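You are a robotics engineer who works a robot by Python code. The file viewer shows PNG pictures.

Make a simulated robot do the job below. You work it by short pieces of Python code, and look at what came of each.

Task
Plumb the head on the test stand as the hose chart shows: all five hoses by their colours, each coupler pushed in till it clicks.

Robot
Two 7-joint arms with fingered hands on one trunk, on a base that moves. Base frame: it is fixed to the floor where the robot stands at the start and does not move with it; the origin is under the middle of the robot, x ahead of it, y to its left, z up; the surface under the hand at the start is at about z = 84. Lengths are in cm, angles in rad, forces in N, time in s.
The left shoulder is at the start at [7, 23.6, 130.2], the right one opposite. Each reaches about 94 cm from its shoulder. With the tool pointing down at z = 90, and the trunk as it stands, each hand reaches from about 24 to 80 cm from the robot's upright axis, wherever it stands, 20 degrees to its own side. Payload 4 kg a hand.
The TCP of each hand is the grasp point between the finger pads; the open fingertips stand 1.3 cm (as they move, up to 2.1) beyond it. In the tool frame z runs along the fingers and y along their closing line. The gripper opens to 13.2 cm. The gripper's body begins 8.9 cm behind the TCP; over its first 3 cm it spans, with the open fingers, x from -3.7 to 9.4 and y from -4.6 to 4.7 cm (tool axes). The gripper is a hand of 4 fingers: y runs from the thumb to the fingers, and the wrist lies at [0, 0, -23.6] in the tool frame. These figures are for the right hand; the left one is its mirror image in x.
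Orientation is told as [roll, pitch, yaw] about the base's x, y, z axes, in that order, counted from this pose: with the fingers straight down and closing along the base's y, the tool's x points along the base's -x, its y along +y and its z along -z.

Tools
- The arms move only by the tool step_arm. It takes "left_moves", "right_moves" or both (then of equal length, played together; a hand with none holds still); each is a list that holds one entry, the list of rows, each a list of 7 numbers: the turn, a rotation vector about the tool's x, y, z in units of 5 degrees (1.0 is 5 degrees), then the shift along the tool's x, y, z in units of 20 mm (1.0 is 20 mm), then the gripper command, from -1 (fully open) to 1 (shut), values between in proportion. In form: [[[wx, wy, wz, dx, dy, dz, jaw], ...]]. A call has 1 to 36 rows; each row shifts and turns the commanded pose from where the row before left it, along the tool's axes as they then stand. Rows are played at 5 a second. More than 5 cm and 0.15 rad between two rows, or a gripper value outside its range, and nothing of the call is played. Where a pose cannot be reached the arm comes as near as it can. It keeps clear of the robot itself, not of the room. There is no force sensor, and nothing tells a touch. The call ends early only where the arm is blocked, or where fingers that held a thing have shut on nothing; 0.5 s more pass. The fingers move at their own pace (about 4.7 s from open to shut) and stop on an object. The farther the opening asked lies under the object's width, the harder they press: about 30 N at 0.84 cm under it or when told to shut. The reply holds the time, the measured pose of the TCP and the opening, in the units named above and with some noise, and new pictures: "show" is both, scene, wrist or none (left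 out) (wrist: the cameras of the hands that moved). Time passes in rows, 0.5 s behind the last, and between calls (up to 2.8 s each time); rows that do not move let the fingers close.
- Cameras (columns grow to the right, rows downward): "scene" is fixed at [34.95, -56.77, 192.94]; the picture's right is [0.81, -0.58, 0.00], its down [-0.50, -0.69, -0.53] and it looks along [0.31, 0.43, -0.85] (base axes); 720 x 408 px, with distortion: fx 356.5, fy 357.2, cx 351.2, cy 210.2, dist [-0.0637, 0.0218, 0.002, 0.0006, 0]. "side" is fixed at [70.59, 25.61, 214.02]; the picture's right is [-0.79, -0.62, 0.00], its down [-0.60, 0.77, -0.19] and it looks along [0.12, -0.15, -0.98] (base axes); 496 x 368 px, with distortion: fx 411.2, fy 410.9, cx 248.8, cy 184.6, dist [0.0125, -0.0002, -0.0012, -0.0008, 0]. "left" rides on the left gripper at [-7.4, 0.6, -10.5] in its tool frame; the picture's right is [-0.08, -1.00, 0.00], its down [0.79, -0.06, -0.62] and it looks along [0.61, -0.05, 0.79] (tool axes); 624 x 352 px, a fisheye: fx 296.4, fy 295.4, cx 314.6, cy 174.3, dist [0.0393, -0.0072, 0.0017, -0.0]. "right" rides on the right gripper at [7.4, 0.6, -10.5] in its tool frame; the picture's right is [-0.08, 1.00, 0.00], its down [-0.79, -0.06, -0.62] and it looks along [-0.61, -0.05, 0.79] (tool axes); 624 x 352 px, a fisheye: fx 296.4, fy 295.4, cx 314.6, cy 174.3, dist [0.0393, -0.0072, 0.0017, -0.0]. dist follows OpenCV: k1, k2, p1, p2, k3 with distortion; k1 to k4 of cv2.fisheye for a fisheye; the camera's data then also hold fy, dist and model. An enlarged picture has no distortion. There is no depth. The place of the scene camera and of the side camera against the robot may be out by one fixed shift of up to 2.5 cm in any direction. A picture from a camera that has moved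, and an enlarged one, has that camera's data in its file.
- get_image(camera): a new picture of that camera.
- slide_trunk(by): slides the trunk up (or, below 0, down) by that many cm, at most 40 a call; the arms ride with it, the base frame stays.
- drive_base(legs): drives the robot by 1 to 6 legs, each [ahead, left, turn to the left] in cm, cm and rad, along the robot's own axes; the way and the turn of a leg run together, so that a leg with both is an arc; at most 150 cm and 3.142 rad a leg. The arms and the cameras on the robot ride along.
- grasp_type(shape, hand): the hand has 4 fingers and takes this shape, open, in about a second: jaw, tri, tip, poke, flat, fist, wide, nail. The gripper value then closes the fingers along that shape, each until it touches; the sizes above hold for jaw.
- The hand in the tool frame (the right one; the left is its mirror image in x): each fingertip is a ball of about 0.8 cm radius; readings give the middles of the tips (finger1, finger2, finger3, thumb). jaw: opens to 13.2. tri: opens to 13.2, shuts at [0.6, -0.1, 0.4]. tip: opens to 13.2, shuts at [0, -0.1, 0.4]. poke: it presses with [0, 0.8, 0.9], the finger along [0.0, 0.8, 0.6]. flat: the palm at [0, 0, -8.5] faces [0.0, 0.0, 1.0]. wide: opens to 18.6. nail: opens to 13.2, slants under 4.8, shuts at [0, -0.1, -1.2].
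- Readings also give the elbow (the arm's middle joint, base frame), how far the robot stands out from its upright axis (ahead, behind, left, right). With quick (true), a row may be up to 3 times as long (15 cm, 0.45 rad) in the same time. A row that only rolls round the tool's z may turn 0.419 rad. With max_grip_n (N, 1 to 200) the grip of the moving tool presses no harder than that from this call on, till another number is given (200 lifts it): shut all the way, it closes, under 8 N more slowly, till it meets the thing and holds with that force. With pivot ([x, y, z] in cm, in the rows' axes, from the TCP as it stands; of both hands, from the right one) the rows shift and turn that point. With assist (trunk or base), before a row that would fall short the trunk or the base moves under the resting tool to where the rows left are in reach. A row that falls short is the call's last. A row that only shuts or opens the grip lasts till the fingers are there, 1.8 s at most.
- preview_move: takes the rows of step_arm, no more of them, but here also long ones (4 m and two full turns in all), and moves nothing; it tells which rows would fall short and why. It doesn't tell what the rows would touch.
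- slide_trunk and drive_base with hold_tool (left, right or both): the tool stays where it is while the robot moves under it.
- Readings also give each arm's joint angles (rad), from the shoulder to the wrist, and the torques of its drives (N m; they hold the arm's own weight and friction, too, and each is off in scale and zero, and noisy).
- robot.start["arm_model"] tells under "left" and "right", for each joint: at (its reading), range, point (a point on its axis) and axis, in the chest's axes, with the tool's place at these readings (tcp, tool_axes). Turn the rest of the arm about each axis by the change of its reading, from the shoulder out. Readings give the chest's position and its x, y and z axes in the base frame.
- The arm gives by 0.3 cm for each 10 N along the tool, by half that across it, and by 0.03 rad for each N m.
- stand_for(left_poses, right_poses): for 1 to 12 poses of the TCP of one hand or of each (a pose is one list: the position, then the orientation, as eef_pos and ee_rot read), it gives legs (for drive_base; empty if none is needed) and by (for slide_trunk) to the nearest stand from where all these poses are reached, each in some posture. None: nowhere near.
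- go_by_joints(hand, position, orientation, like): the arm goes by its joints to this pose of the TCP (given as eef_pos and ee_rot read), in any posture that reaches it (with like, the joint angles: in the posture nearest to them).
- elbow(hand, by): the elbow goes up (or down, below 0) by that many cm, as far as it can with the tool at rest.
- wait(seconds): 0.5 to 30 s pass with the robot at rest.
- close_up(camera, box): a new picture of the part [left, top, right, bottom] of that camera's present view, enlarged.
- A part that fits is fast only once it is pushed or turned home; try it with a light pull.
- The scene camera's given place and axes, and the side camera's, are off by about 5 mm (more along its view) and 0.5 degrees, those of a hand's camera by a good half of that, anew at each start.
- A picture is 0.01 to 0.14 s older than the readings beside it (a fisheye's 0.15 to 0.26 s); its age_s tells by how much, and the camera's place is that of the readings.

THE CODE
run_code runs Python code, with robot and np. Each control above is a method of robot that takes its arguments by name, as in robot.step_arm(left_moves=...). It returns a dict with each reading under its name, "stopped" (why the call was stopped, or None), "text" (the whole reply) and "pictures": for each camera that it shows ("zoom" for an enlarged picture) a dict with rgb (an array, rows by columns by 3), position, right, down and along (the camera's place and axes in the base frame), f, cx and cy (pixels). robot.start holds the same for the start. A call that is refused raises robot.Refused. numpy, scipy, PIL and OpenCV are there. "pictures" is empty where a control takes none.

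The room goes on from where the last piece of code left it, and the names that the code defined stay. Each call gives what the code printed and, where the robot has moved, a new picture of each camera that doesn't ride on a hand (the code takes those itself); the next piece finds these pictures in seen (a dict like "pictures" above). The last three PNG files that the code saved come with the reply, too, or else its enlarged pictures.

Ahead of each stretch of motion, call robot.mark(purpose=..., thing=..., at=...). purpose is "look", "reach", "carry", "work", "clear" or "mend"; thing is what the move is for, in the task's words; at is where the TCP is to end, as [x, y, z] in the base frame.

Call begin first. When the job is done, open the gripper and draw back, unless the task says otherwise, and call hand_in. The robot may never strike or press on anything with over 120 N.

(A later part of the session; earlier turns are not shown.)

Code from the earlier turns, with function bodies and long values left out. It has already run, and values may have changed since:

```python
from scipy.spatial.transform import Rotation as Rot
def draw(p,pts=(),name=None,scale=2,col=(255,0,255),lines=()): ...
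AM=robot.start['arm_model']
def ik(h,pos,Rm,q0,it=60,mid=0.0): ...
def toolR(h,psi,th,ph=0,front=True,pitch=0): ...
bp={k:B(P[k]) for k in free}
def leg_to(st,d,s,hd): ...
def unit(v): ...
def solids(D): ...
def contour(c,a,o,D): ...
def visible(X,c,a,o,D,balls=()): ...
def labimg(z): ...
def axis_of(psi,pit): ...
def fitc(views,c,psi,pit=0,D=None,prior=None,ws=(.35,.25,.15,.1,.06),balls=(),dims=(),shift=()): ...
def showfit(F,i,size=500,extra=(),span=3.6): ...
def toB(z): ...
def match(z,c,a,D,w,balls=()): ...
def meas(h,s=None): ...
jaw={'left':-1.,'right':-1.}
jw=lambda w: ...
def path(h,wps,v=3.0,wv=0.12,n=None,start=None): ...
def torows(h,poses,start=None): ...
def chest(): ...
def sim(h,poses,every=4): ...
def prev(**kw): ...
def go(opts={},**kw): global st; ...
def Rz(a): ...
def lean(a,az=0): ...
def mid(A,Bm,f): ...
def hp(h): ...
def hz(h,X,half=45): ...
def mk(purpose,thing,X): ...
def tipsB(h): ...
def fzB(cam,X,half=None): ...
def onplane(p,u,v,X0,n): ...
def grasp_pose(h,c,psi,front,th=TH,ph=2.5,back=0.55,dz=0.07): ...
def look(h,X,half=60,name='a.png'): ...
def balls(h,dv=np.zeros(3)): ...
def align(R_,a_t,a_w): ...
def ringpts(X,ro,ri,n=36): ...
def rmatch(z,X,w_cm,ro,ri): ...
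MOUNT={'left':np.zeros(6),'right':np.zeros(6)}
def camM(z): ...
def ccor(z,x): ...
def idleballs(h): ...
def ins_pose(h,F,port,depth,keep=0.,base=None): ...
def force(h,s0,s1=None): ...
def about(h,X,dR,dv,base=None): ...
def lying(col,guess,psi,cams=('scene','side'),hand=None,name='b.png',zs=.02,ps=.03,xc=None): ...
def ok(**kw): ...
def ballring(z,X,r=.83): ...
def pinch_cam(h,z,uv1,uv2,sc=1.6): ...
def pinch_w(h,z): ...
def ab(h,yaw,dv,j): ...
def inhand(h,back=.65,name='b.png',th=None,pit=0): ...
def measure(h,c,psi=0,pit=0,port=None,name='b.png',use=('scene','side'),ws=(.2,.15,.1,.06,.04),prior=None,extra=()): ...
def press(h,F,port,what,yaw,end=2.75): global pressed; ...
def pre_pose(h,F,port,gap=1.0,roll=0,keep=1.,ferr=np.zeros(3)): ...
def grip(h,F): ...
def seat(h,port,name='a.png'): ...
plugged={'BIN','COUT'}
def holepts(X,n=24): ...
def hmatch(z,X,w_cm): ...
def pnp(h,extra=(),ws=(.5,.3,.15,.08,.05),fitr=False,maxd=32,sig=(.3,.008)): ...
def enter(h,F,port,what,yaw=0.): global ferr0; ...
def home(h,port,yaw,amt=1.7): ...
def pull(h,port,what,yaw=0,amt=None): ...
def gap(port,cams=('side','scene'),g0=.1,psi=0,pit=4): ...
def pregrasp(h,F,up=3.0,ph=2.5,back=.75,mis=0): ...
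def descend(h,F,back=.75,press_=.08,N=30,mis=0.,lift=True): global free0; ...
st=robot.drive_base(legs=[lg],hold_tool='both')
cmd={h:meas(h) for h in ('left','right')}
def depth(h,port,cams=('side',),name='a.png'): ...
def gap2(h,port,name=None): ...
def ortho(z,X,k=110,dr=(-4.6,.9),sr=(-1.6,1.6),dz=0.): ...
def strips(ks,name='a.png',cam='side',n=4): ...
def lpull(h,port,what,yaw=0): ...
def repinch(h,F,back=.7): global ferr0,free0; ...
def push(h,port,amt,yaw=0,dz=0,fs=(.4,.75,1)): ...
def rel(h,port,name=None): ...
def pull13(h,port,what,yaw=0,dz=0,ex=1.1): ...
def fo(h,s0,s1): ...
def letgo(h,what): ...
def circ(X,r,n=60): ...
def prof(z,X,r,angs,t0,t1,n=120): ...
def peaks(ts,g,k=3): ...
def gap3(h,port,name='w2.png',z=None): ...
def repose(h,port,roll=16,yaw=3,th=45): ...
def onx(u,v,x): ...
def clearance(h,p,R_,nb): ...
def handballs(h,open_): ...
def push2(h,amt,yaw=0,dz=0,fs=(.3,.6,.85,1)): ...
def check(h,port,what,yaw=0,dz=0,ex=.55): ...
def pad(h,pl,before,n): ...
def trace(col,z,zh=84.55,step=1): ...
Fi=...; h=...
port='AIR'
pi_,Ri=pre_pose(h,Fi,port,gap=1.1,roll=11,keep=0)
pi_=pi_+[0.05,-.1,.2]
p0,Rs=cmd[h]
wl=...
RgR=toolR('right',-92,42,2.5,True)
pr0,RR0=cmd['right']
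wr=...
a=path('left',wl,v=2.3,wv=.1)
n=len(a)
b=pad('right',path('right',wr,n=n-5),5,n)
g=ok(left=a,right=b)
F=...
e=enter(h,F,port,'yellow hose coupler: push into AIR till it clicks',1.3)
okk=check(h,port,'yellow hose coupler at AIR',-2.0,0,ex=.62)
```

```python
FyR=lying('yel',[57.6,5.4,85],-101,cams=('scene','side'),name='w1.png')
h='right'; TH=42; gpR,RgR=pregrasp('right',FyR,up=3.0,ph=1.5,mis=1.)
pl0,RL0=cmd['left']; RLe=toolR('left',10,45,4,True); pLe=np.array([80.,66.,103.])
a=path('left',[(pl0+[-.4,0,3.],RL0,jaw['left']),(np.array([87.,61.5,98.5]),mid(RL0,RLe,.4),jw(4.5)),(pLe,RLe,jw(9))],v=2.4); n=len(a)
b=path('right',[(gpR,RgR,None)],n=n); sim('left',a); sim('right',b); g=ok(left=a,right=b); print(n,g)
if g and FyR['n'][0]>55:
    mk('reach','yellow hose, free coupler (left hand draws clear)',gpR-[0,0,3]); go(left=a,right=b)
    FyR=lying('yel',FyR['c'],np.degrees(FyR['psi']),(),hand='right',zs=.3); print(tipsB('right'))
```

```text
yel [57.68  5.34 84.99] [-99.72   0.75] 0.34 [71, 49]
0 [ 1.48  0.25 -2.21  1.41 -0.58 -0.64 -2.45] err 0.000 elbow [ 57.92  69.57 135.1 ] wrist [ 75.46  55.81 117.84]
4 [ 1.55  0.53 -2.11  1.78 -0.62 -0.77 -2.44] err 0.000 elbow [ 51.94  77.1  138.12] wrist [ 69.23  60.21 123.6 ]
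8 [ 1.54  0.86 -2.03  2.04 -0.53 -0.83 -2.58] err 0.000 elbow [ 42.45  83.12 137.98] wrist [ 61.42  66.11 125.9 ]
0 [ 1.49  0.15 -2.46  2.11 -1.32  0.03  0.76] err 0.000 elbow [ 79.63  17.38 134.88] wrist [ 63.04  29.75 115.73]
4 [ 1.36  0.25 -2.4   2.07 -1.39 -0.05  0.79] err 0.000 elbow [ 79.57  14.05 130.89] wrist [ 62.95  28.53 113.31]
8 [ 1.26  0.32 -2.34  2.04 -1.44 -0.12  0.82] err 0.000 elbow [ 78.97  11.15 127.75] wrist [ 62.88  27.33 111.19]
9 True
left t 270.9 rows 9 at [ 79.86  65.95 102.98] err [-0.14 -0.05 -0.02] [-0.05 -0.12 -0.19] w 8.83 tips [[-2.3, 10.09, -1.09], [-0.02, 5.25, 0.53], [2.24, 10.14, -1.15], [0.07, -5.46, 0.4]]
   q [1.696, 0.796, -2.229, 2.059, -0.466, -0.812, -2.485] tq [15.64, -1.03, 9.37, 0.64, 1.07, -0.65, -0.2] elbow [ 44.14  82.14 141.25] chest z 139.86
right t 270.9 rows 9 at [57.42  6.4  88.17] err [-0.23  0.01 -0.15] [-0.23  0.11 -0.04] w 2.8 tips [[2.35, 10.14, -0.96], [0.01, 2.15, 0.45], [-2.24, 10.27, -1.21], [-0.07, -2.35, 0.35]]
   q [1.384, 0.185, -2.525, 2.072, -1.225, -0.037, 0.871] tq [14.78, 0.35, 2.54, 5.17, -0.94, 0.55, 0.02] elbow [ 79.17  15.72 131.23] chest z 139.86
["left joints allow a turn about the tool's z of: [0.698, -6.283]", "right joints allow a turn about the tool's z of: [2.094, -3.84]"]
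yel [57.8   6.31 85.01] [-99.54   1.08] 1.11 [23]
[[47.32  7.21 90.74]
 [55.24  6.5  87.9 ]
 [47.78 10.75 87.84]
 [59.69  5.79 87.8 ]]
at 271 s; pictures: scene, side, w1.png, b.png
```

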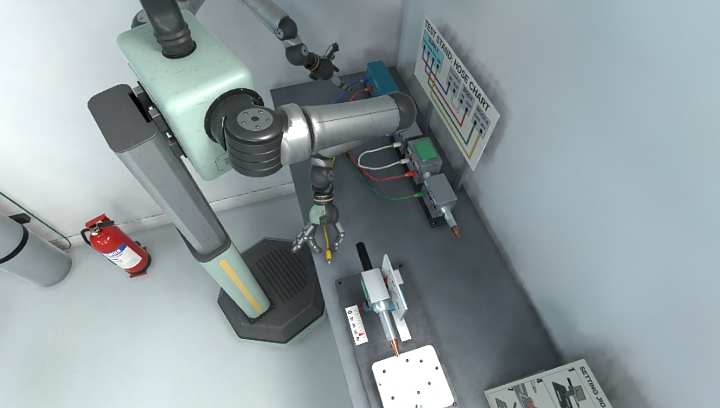

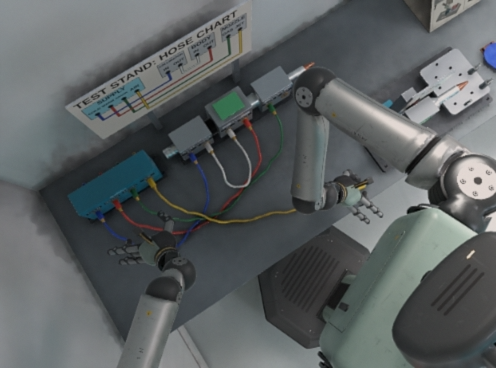

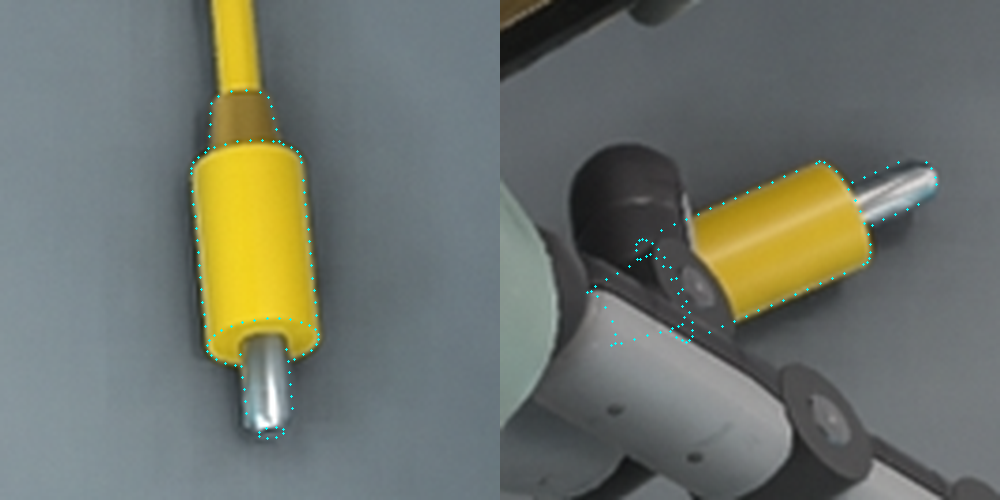

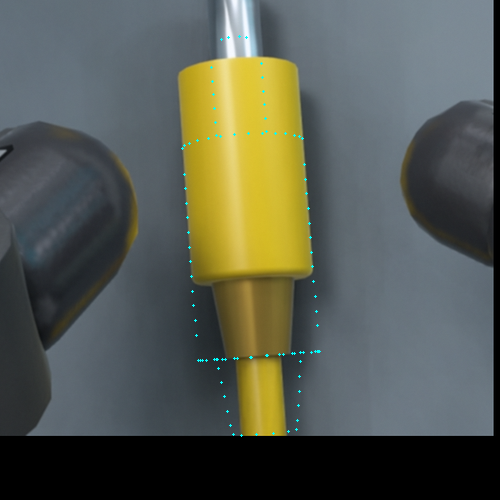

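```python
zh=ccor(hz(h,np.array([57.6,5.3,85]),58),MOUNT[h])
FyR=fitc([zh],np.array([57.62,5.33,85.]),np.radians(-99.7),0,prior=[1,1,.3,.3,.03],ws=(.3,.25,.15,.1,.06),balls=balls(h))
print(FyR['c'],np.degrees(FyR['psi']),FyR['n'],FyR['rms']); showfit(FyR,0,500).save('w1.png')
if FyR['n'][0]>55:
    FyR['c'][2]=min(FyR['c'][2],84.93)
    Fi=descend(h,FyR,mis=1.,press_=.12,back=.7,lift=False); print(tipsB(h))
```

```text
[57.64  5.3  84.86] -99.80924768670484 [66] 0.8759547869017756
correct [ 0.05  0.01 -3.21] -0.09260943673158528
right t 274.5 rows 9 at [57.86  6.35 85.39] err [ 0.16 -0.05  0.28] [-0.67 -0.45  0.17] w 1.1 tips [[2.29, 7.9, 0.3], [0.02, 0.65, 0.39], [-2.29, 8.17, 0.21], [0.04, -1.76, 0.33]]
   q [1.293, 0.197, -2.506, 1.957, -1.262, -0.077, 0.812] tq [11.15, -0.7, 3.93, 3.68, 2.48, -0.13, -0.25] elbow [ 78.45  14.84 128.03] chest z 140.15
["right joints allow a turn about the tool's z of: [2.269, -3.665]"]
F [ -5.46   1.22 -14.41]
in hand [58.12  5.33 84.81] [-98.92  -0.55] rms 0.52 [50] pinch back 0.54 up 0.25
[[49.77  5.95 86.85]
 [57.17  6.2  85.13]
 [50.09  9.39 83.82]
 [59.54  5.78 85.15]]
at 274 s; pictures: scene, side, w1.png, b.png
```

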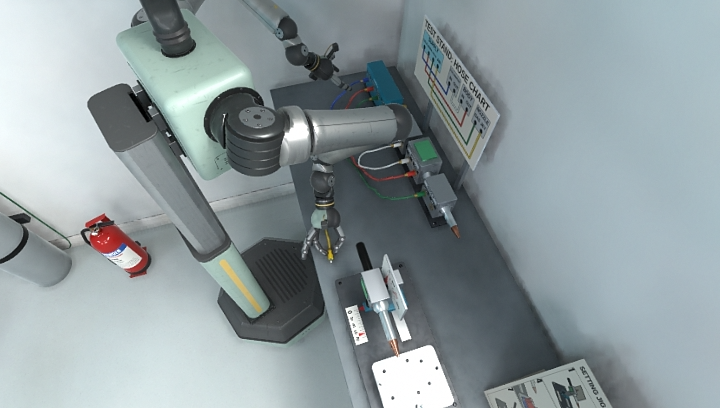

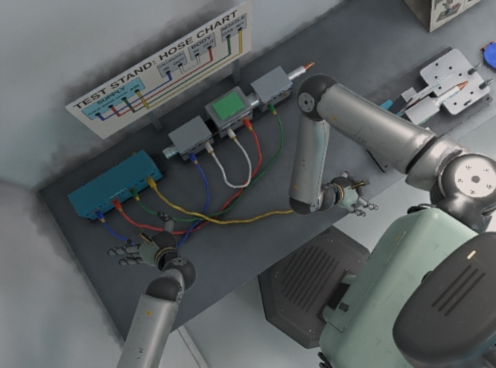

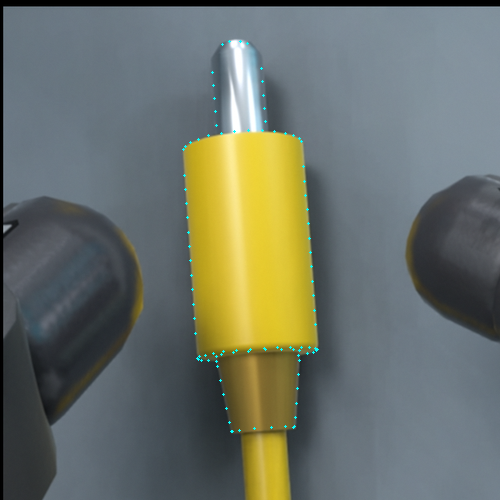

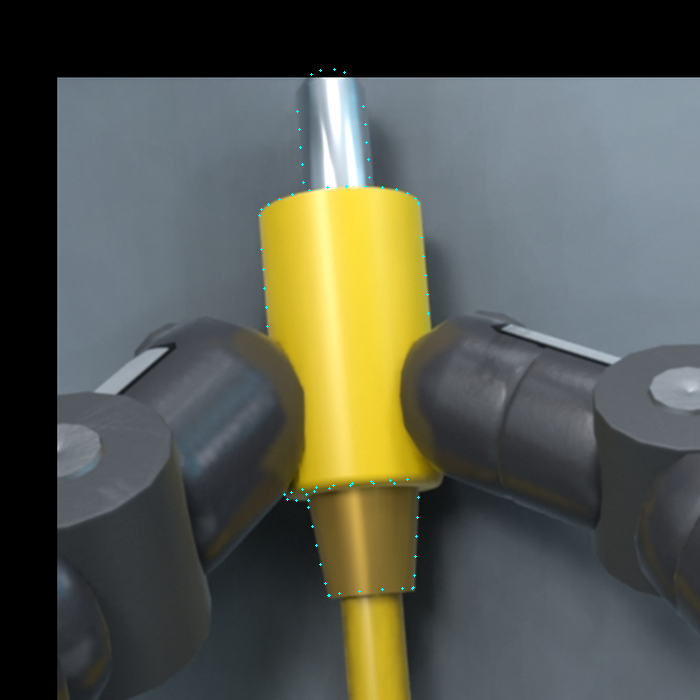

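```python
port='JET'
pi_,Ri=pre_pose(h,Fi,port,gap=1.15,roll=-2,keep=-.5); pi_=pi_+[0,0,.05]; p0,Rs=cmd[h]
print(clearance(h,pi_+[2.8,0,0],Ri,('GAS',)))
wr=[(p0+[0,.2,2.7],Rs,1.),(np.array([62.,9.,90.5]),mid(Rs,Ri,.1),1.),(np.array([73.,10.7,91.5]),mid(Rs,Ri,.42),1.),(np.array([84.,10.3,91.8]),mid(Rs,Ri,.85),1.),(pi_,Ri,1.)]
b=path(h,wr,v=2.1,wv=.1); print(len(b)); sim(h,b); g=ok(right=b+[(pi_+[4,0,0],Ri,1.)])
if g:
    mk('carry','yellow hose coupler to JET',pi_); go(right=b); free0=st
    F=measure(h,bp[port]-[3.9,0,0],port=port,use=(),ws=(.35,.3,.2,.15,.1,.06,.04),prior=[1,1,.3,.3,.15]); grip(h,F); print(tipsB(h))
```

```text
{'thumb': 1.42, 'face': -0.37, 'idle': 9}
21
0 [ 1.29  0.23 -2.47  1.98 -1.29 -0.08  0.8 ] err 0.000 elbow [ 78.61  14.05 128.46] wrist [ 62.75  27.26 109.24]
4 [ 1.38  0.21 -2.37  2.02 -1.47 -0.06  0.67] err 0.000 elbow [ 79.25  15.36 131.43] wrist [ 63.44  30.56 113.71]
8 [ 1.48  0.11 -2.48  2.   -1.47 -0.2   0.37] err 0.000 elbow [ 78.99  18.61 134.51] wrist [ 64.22  31.25 114.08]
12 [ 1.51  0.15 -2.57  2.04 -1.47 -0.49  0.07] err 0.008 elbow [ 79.61  17.2  135.62] wrist [ 65.47  28.38 113.94]
13 [ 1.52  0.2  -2.57  2.05 -1.47 -0.58 -0.04] err 0.019 elbow [ 80.07  15.52 135.74] wrist [ 66.37  27.28 114.08]
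14 [ 1.52  0.26 -2.57  2.06 -1.47 -0.69 -0.15] err 0.021 elbow [ 80.46  13.63 135.71] wrist [ 67.2   25.98 114.1 ]
15 [ 1.51  0.31 -2.57  2.07 -1.47 -0.8  -0.25] err 0.011 elbow [ 80.74  11.65 135.54] wrist [ 67.92  24.57 114.  ]
16 [ 1.5   0.4  -2.55  2.07 -1.45 -0.92 -0.4 ] err 0.000 elbow [ 80.95   8.85 135.41] wrist [ 69.08  22.97 114.08]
20 [ 1.58  0.94 -2.56  2.05 -0.39 -1.11 -2.02] err 0.000 elbow [ 76.92  -9.28 137.76] wrist [ 76.01   8.49 115.88]
right hand would fall short: row 13, 15 (row 13: joint 3, 5 at its end (1 is at the shoulder); short by 0.6 cm and 0.052 rad; another posture of the arm reaches the last pose; with assist the robot looks for a place from which the rows are in reach)
right fingertips at the last pose, as now bent (base frame): [[90.5, -29.3, 93.2], [91.5, -22.1, 91.1], [87.1, -28.5, 90.2], [92.3, -19.7, 91.0]]
at 274 s; pictures: scene, side
```

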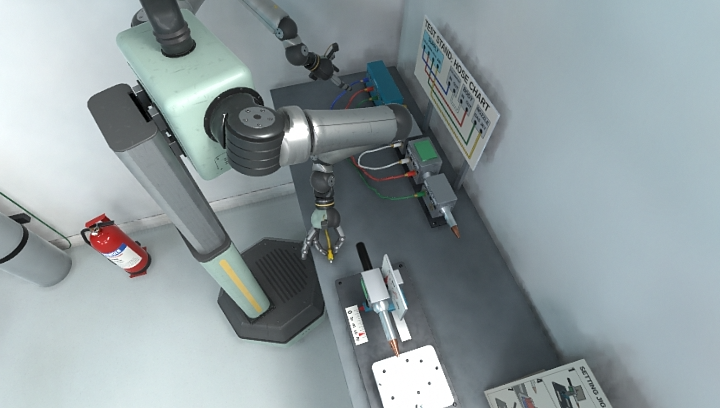

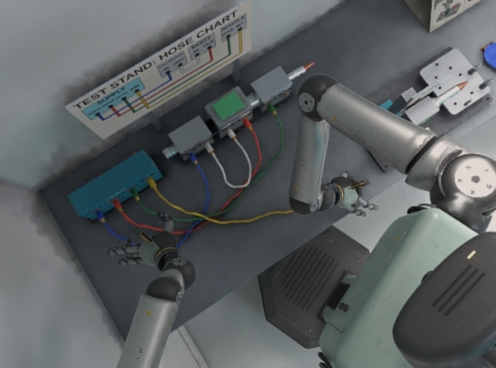

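```python
lo,hi=np.array(AM[h]['range']).T; print(lo,hi)
def margin(h,p,R_,q):
    c,Rc=chest(); old=AM[h]['range']; best=-1; qb=q
    try:
        for m in (0,.04,.08,.12,.16,.2,.25,.3):
            AM[h]['range']=np.c_[lo+m,hi-m]
            q2,e,ps=ik(h,Rc.T@(p-c),Rc.T@R_,np.clip(qb,lo+m,hi-m))
            if e<2e-3: best=m; qb=q2
            else: break
    finally: AM[h]['range']=old
    return best,qb
Rx=lambda a:Rot.from_euler('x',a,degrees=True).as_matrix(); Ry=lambda a:Rot.from_euler('y',a,degrees=True).as_matrix()
def cand(fs,ty,tx,ss=(9,10.7,10.3)):
    wr=[(p0+[0,.2,2.7],Rs,1.),(np.array([62.,ss[0],90.5]),Ry(ty*.5)@mid(Rs,Ri,fs[0]),1.),(np.array([73.,ss[1],91.5]),Rx(tx)@Ry(ty)@mid(Rs,Ri,fs[1]),1.),(np.array([84.,ss[2],91.8]),Rx(tx)@Ry(ty*.7)@mid(Rs,Ri,fs[2]),1.),(pi_,Ri,1.)]
    return path(h,wr,v=2.1,wv=.1)
for fs,ty,tx in (((.1,.42,.85),0,0),((.03,.15,.5),0,0),((.1,.42,.85),7,0),((.05,.3,.7),7,0),((.05,.3,.7),10,0)):
    b=cand(fs,ty,tx); q=np.array(st[h+'_joint angles']); ms=[]; qs=[]
    for p,R_,j in b: m,q=margin(h,p,R_,q); ms.append(m); qs.append(q)
    print(fs,ty,tx,len(b),ms,np.abs(np.diff(qs,axis=0)).max(0).round(2),ok(right=b))
```

```text
[-1.15 -0.4  -2.57  0.03 -1.47 -2.01 -3.  ] [2.97 2.57 2.57 2.51 1.47 2.01 3.  ]
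right hand would fall short: row 13, 15 (row 13: joint 3, 5 at its end (1 is at the shoulder); short by 0.6 cm and 0.052 rad; another posture of the arm reaches the last pose; with assist the robot looks for a place from which the rows are in reach)
right fingertips at the last pose, as now bent (base frame): [[86.7, -28.0, 93.2], [87.7, -20.8, 91.1], [83.3, -27.2, 90.2], [88.6, -18.4, 91.0]]
(0.1, 0.42, 0.85) 0 0 21 [0.12, 0.12, 0.12, 0.08, 0.08, 0.08, 0.04, 0.04, 0.04, 0, 0, 0, -1, -1, -1, -1, 0, 0.08, 0.3, 0.3, 0.3] [0.1  0.32 0.22 0.05 0.56 0.51 0.69] False
(0.03, 0.15, 0.5) 0 0 25 [0.12, 0.12, 0.12, 0.12, 0.12, 0.12, 0.08, 0.08, 0.08, 0.08, 0.08, 0.04, 0.04, 0.04, 0.04, 0.04, 0.04, 0.04, 0.08, 0.08, 0.16, 0.25, 0.3, 0.3, 0.3] [0.05 0.16 0.09 0.05 0.39 0.13 0.49] True
(0.1, 0.42, 0.85) 7 0 21 [0.12, 0.12, 0.12, 0.12, 0.08, 0.08, 0.08, 0.08, 0.04, 0.04, 0.04, 0.04, 0.04, 0.04, 0.04, 0.04, 0.08, 0.16, 0.3, 0.3, 0.3] [0.09 0.22 0.14 0.05 0.47 0.13 0.58] True
(0.05, 0.3, 0.7) 7 0 23 [0.12, 0.12, 0.12, 0.12, 0.12, 0.12, 0.08, 0.08, 0.08, 0.08, 0.08, 0.04, 0.04, 0.04, 0.04, 0.04, 0.08, 0.08, 0.16, 0.25, 0.3, 0.3, 0.3] [0.05 0.15 0.09 0.05 0.42 0.13 0.51] True
(0.05, 0.3, 0.7) 10 0 23 [0.12, 0.12, 0.12, 0.12, 0.12, 0.12, 0.08, 0.08, 0.08, 0.08, 0.08, 0.08, 0.08, 0.08, 0.08, 0.08, 0.08, 0.12, 0.16, 0.25, 0.3, 0.3, 0.3] [0.06 0.14 0.09 0.05 0.4  0.13 0.5 ] True
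at 274 s; pictures: scene, side
```

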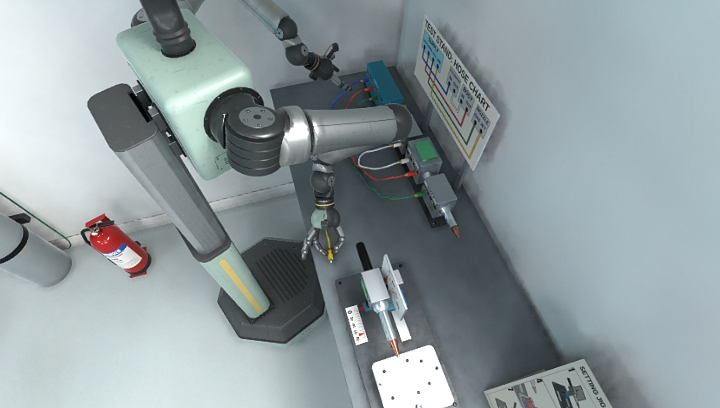

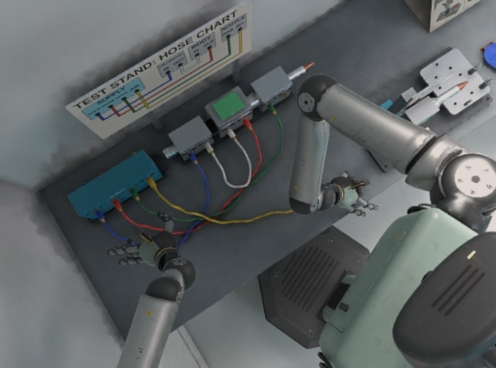

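```python
fs,ty=(.05,.3,.7),10
wr=[(p0+[0,.2,2.7],Rs,1.),(np.array([62.,9,90.5]),Ry(ty*.5)@mid(Rs,Ri,fs[0]),1.),(np.array([73.,10.7,91.5]),Ry(ty)@mid(Rs,Ri,fs[1]),1.),(np.array([84.,10.3,91.8]),Ry(ty*.7)@mid(Rs,Ri,fs[2]),1.),(pi_,Ri,1.)]
b=path(h,wr,v=2.1,wv=.085); g=ok(right=b+[(pi_+[4,0,0],Ri,1.)]); print(len(b),g)
if g:
    mk('carry','yellow hose coupler to JET',pi_); go(right=b); free0=st
    F=measure(h,bp[port]-[3.9,0,0],port=port,use=(),ws=(.35,.3,.2,.15,.1,.06,.04),prior=[1,1,.3,.3,.15]); grip(h,F); print(tipsB(h))
```

```text
25 True
right t 280.1 rows 25 at [89.46  9.59 91.45] err [-0.08  0.02  0.1 ] [ 0.1  -0.38 -0.2 ] w 0.94 tips [[2.31, 7.65, 0.48], [0.01, 0.91, 0.49], [-2.28, 7.71, 0.48], [0.01, -1.76, 0.24]]
   q [1.593, 0.934, -2.58, 2.07, -0.387, -1.127, -1.997] tq [15.4, -0.35, 4.41, 2.27, 0.35, -0.6, -0.14] elbow [ 77.12  -9.18 137.85] chest z 139.98
["right joints allow a turn about the tool's z of: [6.283, -1.047]"]
pnp right [ 0.16  0.06 -0.15] [-0.3   0.04  0.07] {'BOUT': 24, 'GAS': 36, 'JET': 53} {'JET': 24} [] rms 0.78
fit [90.36  9.7  90.8 ] [-0.19  5.04] rms 0.54 [61] tip [-1.32 -0.28  0.36]
pinch back 0.55 up 0.36
[[91.21  1.96 93.11]
 [89.77  8.65 91.15]
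 [87.82  1.84 90.01]
 [89.7  11.33 91.18]]
at 280 s; pictures: scene, side, b.png
```

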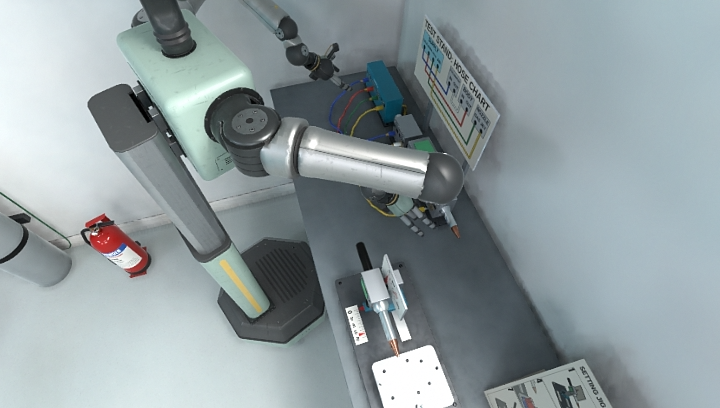

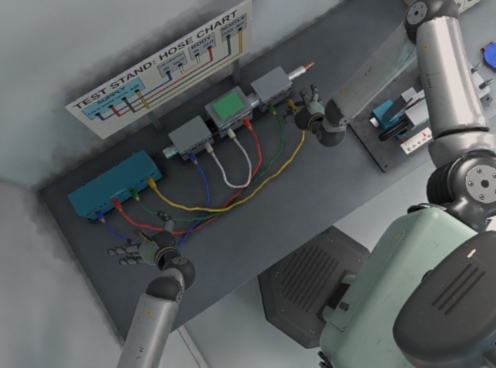

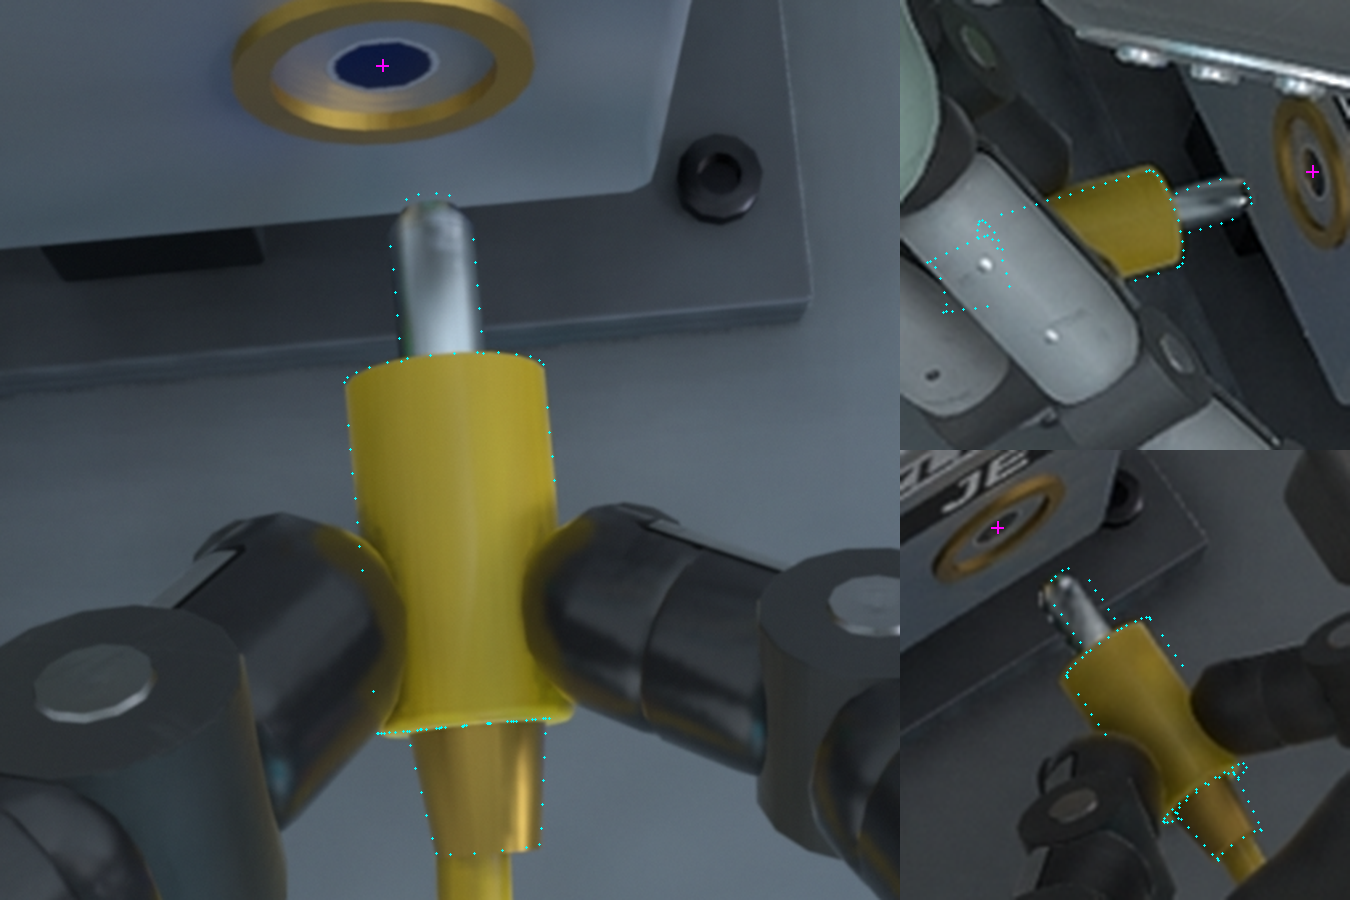

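```python
F=measure(h,F['c'],F['psi'],F['pit'],port=port,use=('scene','side'),prior=[1,1,.3,.3,.15],name='w1.png')
e=F['rms']<.9 and enter(h,F,port,'yellow hose coupler: push into JET till it clicks',0.); print(e)
if e:
    plugged.add(port)
    push2(h,1.85,0,0.0,fs=(.3,.58,.82,1)); gap3(h,port); print(tipsB(h))
```

```text
pnp right [ 0.16  0.06 -0.15] [-0.3   0.04  0.07] {'BOUT': 24, 'GAS': 38, 'JET': 53} {'JET': 24} [] rms 0.79
fit [90.36  9.7  90.83] [-0.24  5.16] rms 0.67 [63, 28, 38] tip [-1.33 -0.28  0.4 ]
right t 281.8 rows 6 at [91.6   9.79 91.22] err [-0.22 -0.05 -0.05] [0.06 0.19 0.02] w 1.0 tips [[2.25, 7.78, 0.36], [0.04, 0.93, 0.41], [-2.24, 7.64, 0.37], [0.01, -1.76, 0.24]]
   q [1.424, 1.075, -2.22, 1.998, -0.578, -0.976, -2.122] tq [15.12, 1.48, 6.76, 0.23, 0.8, -0.83, -0.16] elbow [ 74.13 -12.6  135.54] chest z 140.16
["right joints allow a turn about the tool's z of: [6.283, -1.047]"]
F [ 5.56  0.62 -3.33] lag [-0.13 -0.07 -0.15]
True
right t 283.0 rows 4 at [92.54  9.84 91.32] err [-1.12  0.    0.05] [-0.13  0.65  0.29] w 1.09 tips [[2.25, 7.78, 0.36], [0.04, 0.93, 0.41], [-2.24, 7.64, 0.37], [-0.04, -1.62, 0.21]]
   q [1.374, 1.087, -2.136, 1.958, -0.595, -0.937, -2.171] tq [22.85, 1.91, 11.78, -8.36, 2.5, -3.0, 0.0] elbow [ 73.82 -13.16 134.82] chest z 140.04
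["right joints allow a turn about the tool's z of: [6.283, -1.047]"]
F [ 27.91   1.2  -11.27]
pnp right [ 0.08  0.15 -0.  ] [-0.32  0.03  0.06] {'GAS': 29, 'JET': 27} {} [] rms 1.02
 ring [(-0.082, 2.3), (0.038, 4.8), (0.273, 2.4)]
 body rear [(-2.866, 4.9)]
 ferrule rear [(-3.871, 1.1)]
[[94.43  2.11 92.87]
 [92.8   8.88 91.08]
 [90.82  2.13 90.2 ]
 [92.66 11.44 91.02]]
at 283 s; pictures: scene, side, w1.png, w2.png
```

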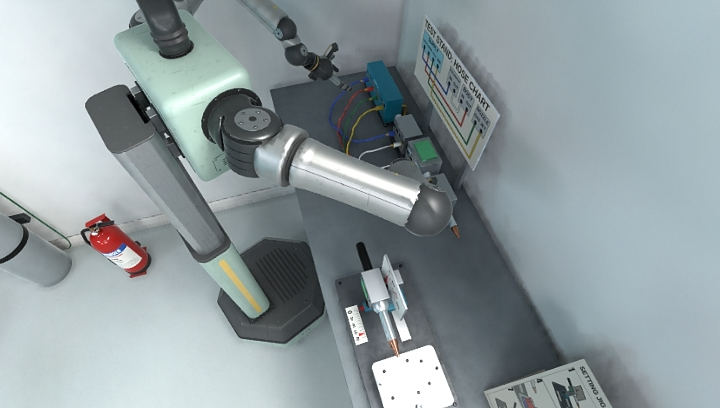

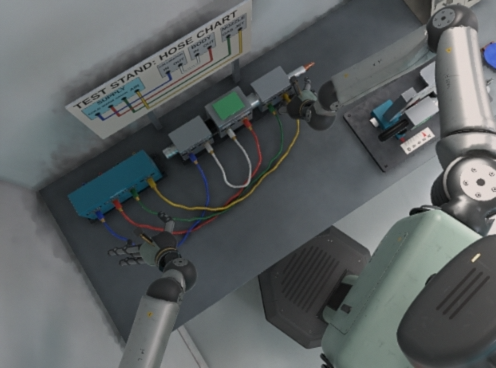

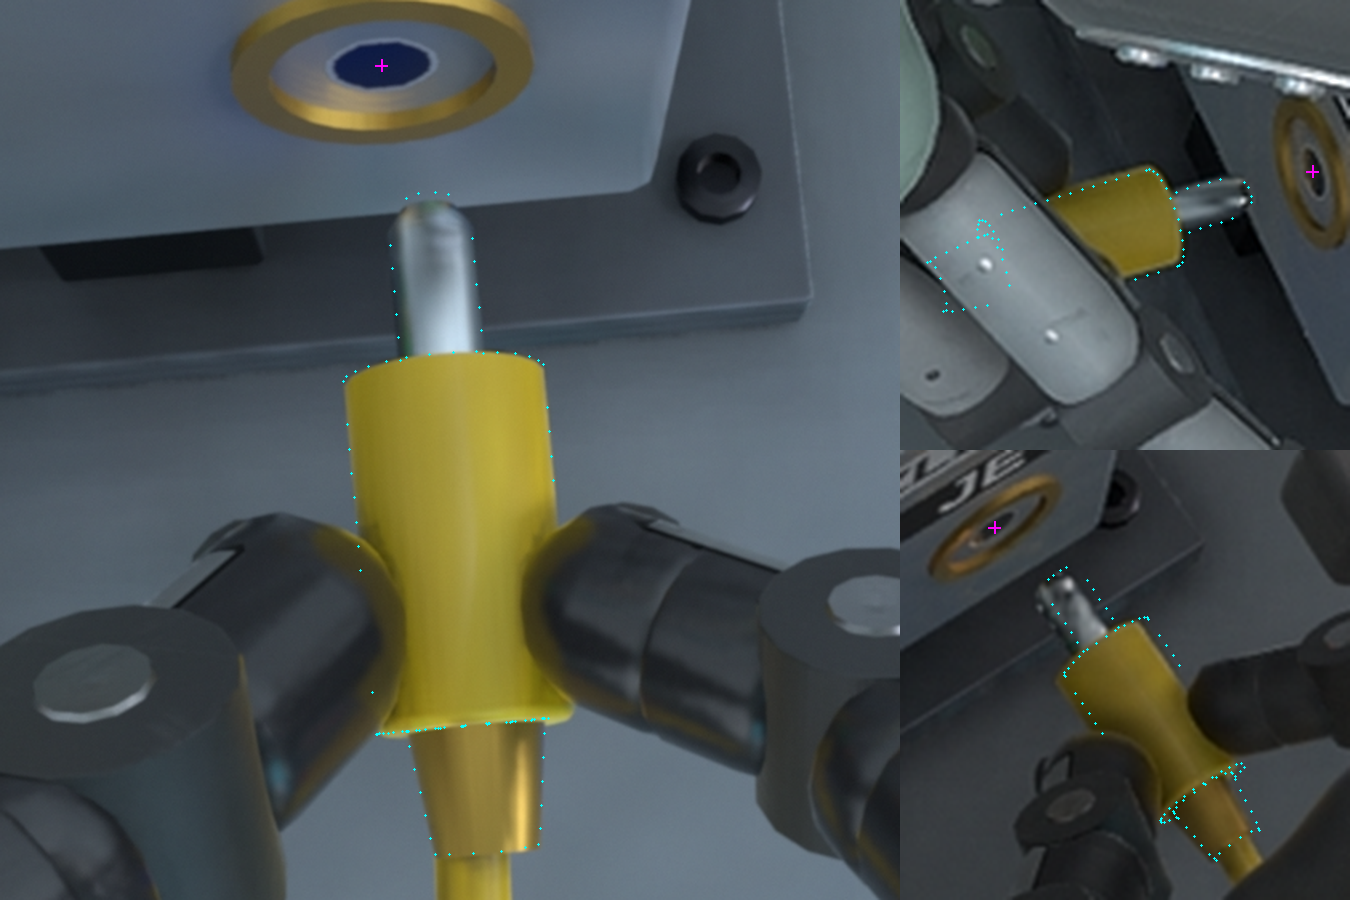

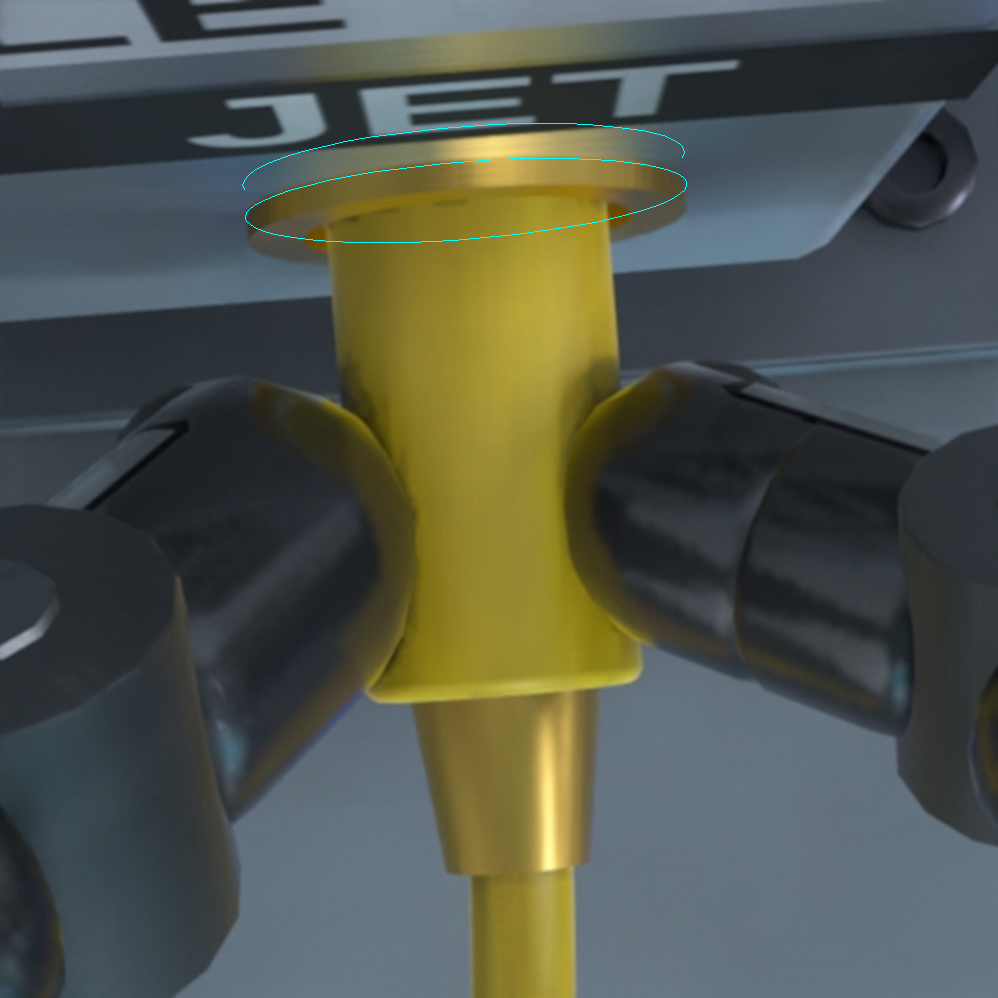

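```python
okk=check(h,port,'yellow hose coupler at JET',0,0,ex=.47); print(okk)
if okk: letgo(h,'yellow hose')
for k in ('JET','GAS','BOUT'): print(k); gap3(h,k,'w2.png' if k=='JET' else None)
draw(hp(h),[],'w1.png');
```

```text
right t 284.0 rows 3 at [92.35  9.76 91.2 ] err [ 0.19 -0.08 -0.07] [ 0.03 -0.15 -0.18] w 1.08 tips [[2.29, 7.62, 0.44], [0.04, 0.93, 0.41], [-2.27, 7.58, 0.39], [0.03, -1.62, 0.28]]
   q [1.368, 1.098, -2.142, 1.984, -0.578, -0.976, -2.169] tq [13.41, 2.06, 4.57, 4.13, 0.28, -0.09, -0.14] elbow [ 74.   -13.5  134.72] chest z 140.02
["right joints allow a turn about the tool's z of: [6.283, -1.047]"]
F [-4.41 -0.03  2.54] moved [-0.2  -0.08 -0.12] lag [ 0.27 -0.1  -0.17]
pnp right [0.08 0.26 0.1 ] [-0.39  0.05  0.05] {'BOUT': 25, 'GAS': 32, 'JET': 28} {} [] rms 0.81
 ring [(0.049, 4.5), (0.136, 2.2), (0.196, 2.3)]
 body rear [(-2.891, 5.4)]
 ferrule rear [(-3.897, 1.1)]
True
right t 286.1 rows 1 at [92.07  9.77 91.2 ] err [-0.09 -0.07 -0.07] [ 0.02 -0.09 -0.13] w 2.82 tips [[2.29, 10.15, -1.16], [0.05, 2.16, 0.47], [-2.26, 10.18, -1.2], [-0.02, -2.32, 0.39]]
   q [1.368, 1.096, -2.142, 1.986, -0.581, -0.974, -2.168] tq [14.0, 1.41, 6.28, 2.08, 0.29, -0.51, -0.05] elbow [ 74.17 -13.44 134.87] chest z 140.0
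["right joints allow a turn about the tool's z of: [6.283, -1.047]"]
JET
pnp right [0.17 0.18 0.  ] [-0.34  0.08  0.  ] {'BOUT': 28, 'GAS': 31, 'JET': 25} {} [] rms 0.82
 ring [(0.054, 4.2), (0.147, 2.4), (0.267, 2.3)]
 body rear [(-2.885, 5.2)]
 ferrule rear [(-3.904, 1.4)]
GAS
pnp right [ 0.17  0.18 -0.01] [-0.34  0.07  0.01] {'BOUT': 28, 'GAS': 30, 'JET': 26} {} [] rms 0.82
 ring [(-0.241, 4.1), (0.054, 3.9), (0.284, 3.3)]
 body rear [(-2.891, 4.5)]
 ferrule rear [(-3.44, 2.4)]
BOUT
pnp right [ 0.17  0.18 -0.  ] [-0.34  0.08  0.01] {'BOUT': 28, 'GAS': 32, 'JET': 27} {} [] rms 0.81
 ring [(-0.235, 1.3), (-0.088, 1.2), (0.065, 1.6)]
 body rear [(-2.885, 2.4)]
 ferrule rear [(-3.871, 2.5)]
at 286 s; pictures: scene, side, w2.png, w1.png
```

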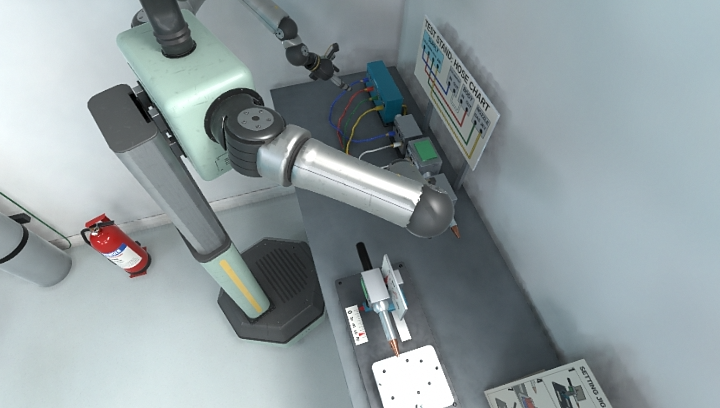

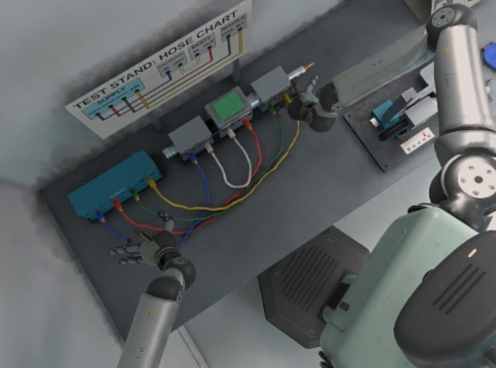

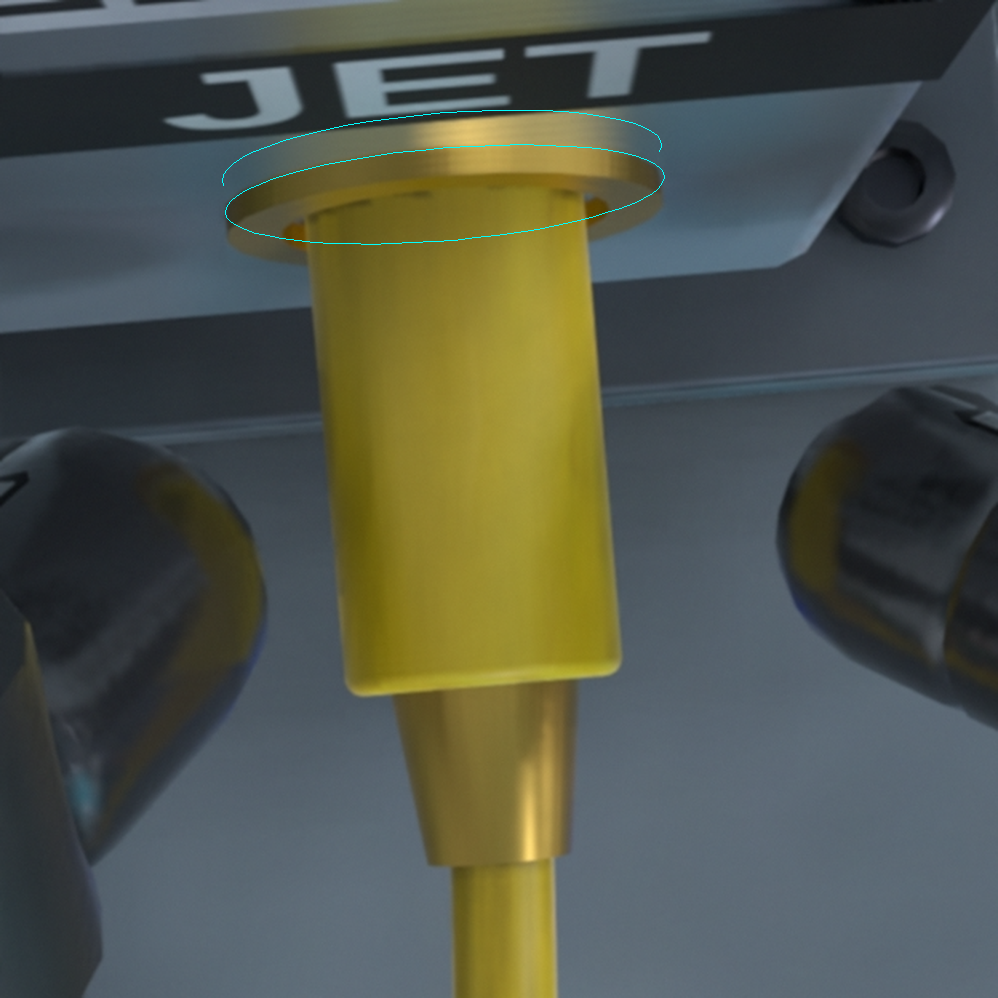

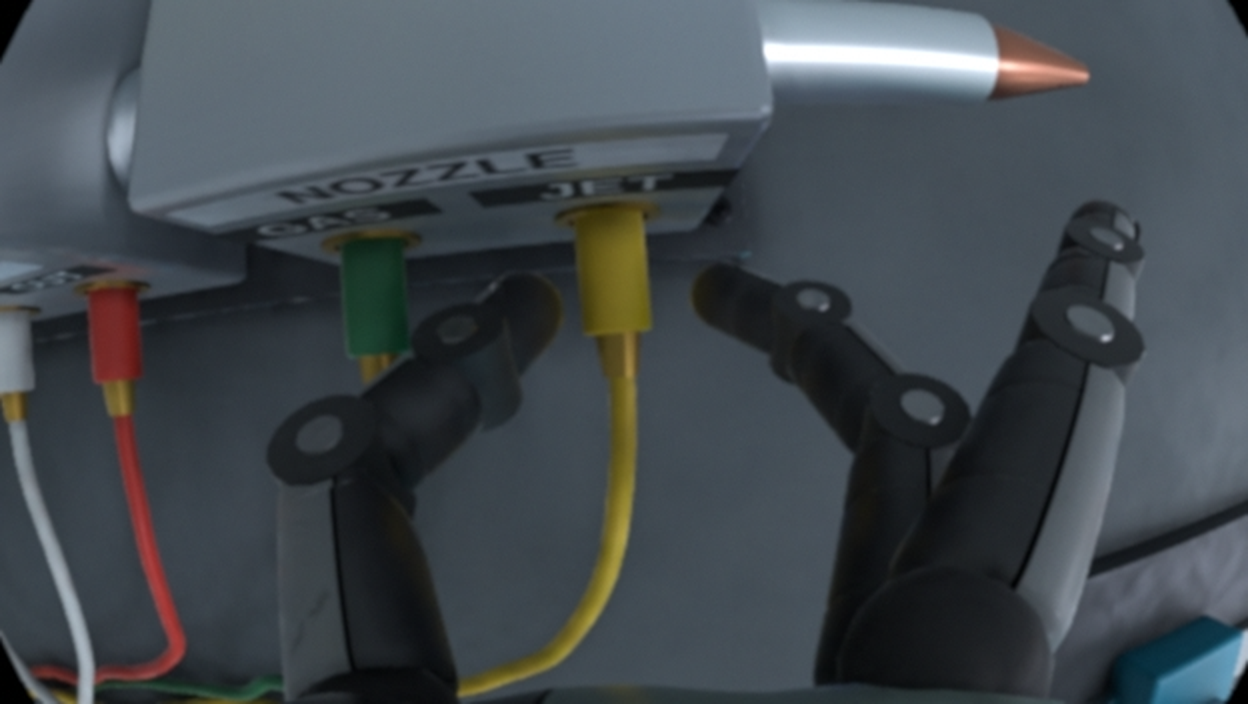

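```python
pr0,RR0=cmd['right']; RRe=toolR('right',-5,36,0,True); pRe=np.array([81.,14.,104.])
b=path('right',[(pr0+[-.4,0,3.],RR0,jaw['right']),(np.array([87.5,11.,99.]),mid(RR0,RRe,.4),jw(4.5)),(pRe,RRe,jw(9))],v=2.4)
sim('right',b); g=ok(right=b); print(len(b),g)
if g:
    mk('clear','yellow hose',pRe); go(right=b)
    draw(hp('right'),[],'w1.png'); draw(hp('left'),[],'w2.png')
```

```text
0 [ 1.35  1.11 -2.07  2.   -0.65 -0.97 -2.15] err 0.000 elbow [ 73.47 -13.99 134.58] wrist [ 79.5    8.21 118.28]
4 [ 1.28  1.14 -1.77  2.26 -1.27 -1.02 -1.65] err 0.000 elbow [ 73.01 -14.52 134.39] wrist [ 75.84  12.18 125.78]
8 [ 1.83  0.69 -2.37  2.49 -1.47 -0.86 -0.77] err 0.000 elbow [ 79.88  -0.96 145.01] wrist [ 67.84  19.43 129.71]
9 True
right t 288.4 rows 9 at [ 81.01  14.06 103.97] err [ 0.01  0.06 -0.03] [ 0.04 -0.1   0.11] w 6.65 tips [[2.29, 10.15, -1.16], [-0.01, 4.16, 0.62], [-2.26, 10.18, -1.2], [0.03, -4.2, 0.46]]
   q [1.843, 0.661, -2.402, 2.51, -1.463, -0.866, -0.728] tq [14.74, -1.04, 3.97, 2.05, -0.81, -0.24, -0.08] elbow [ 80.17  -0.25 145.59] chest z 140.12
["right joints allow a turn about the tool's z of: [3.665, -2.269]"]
at 289 s; pictures: scene, side, w1.png, w2.png
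```

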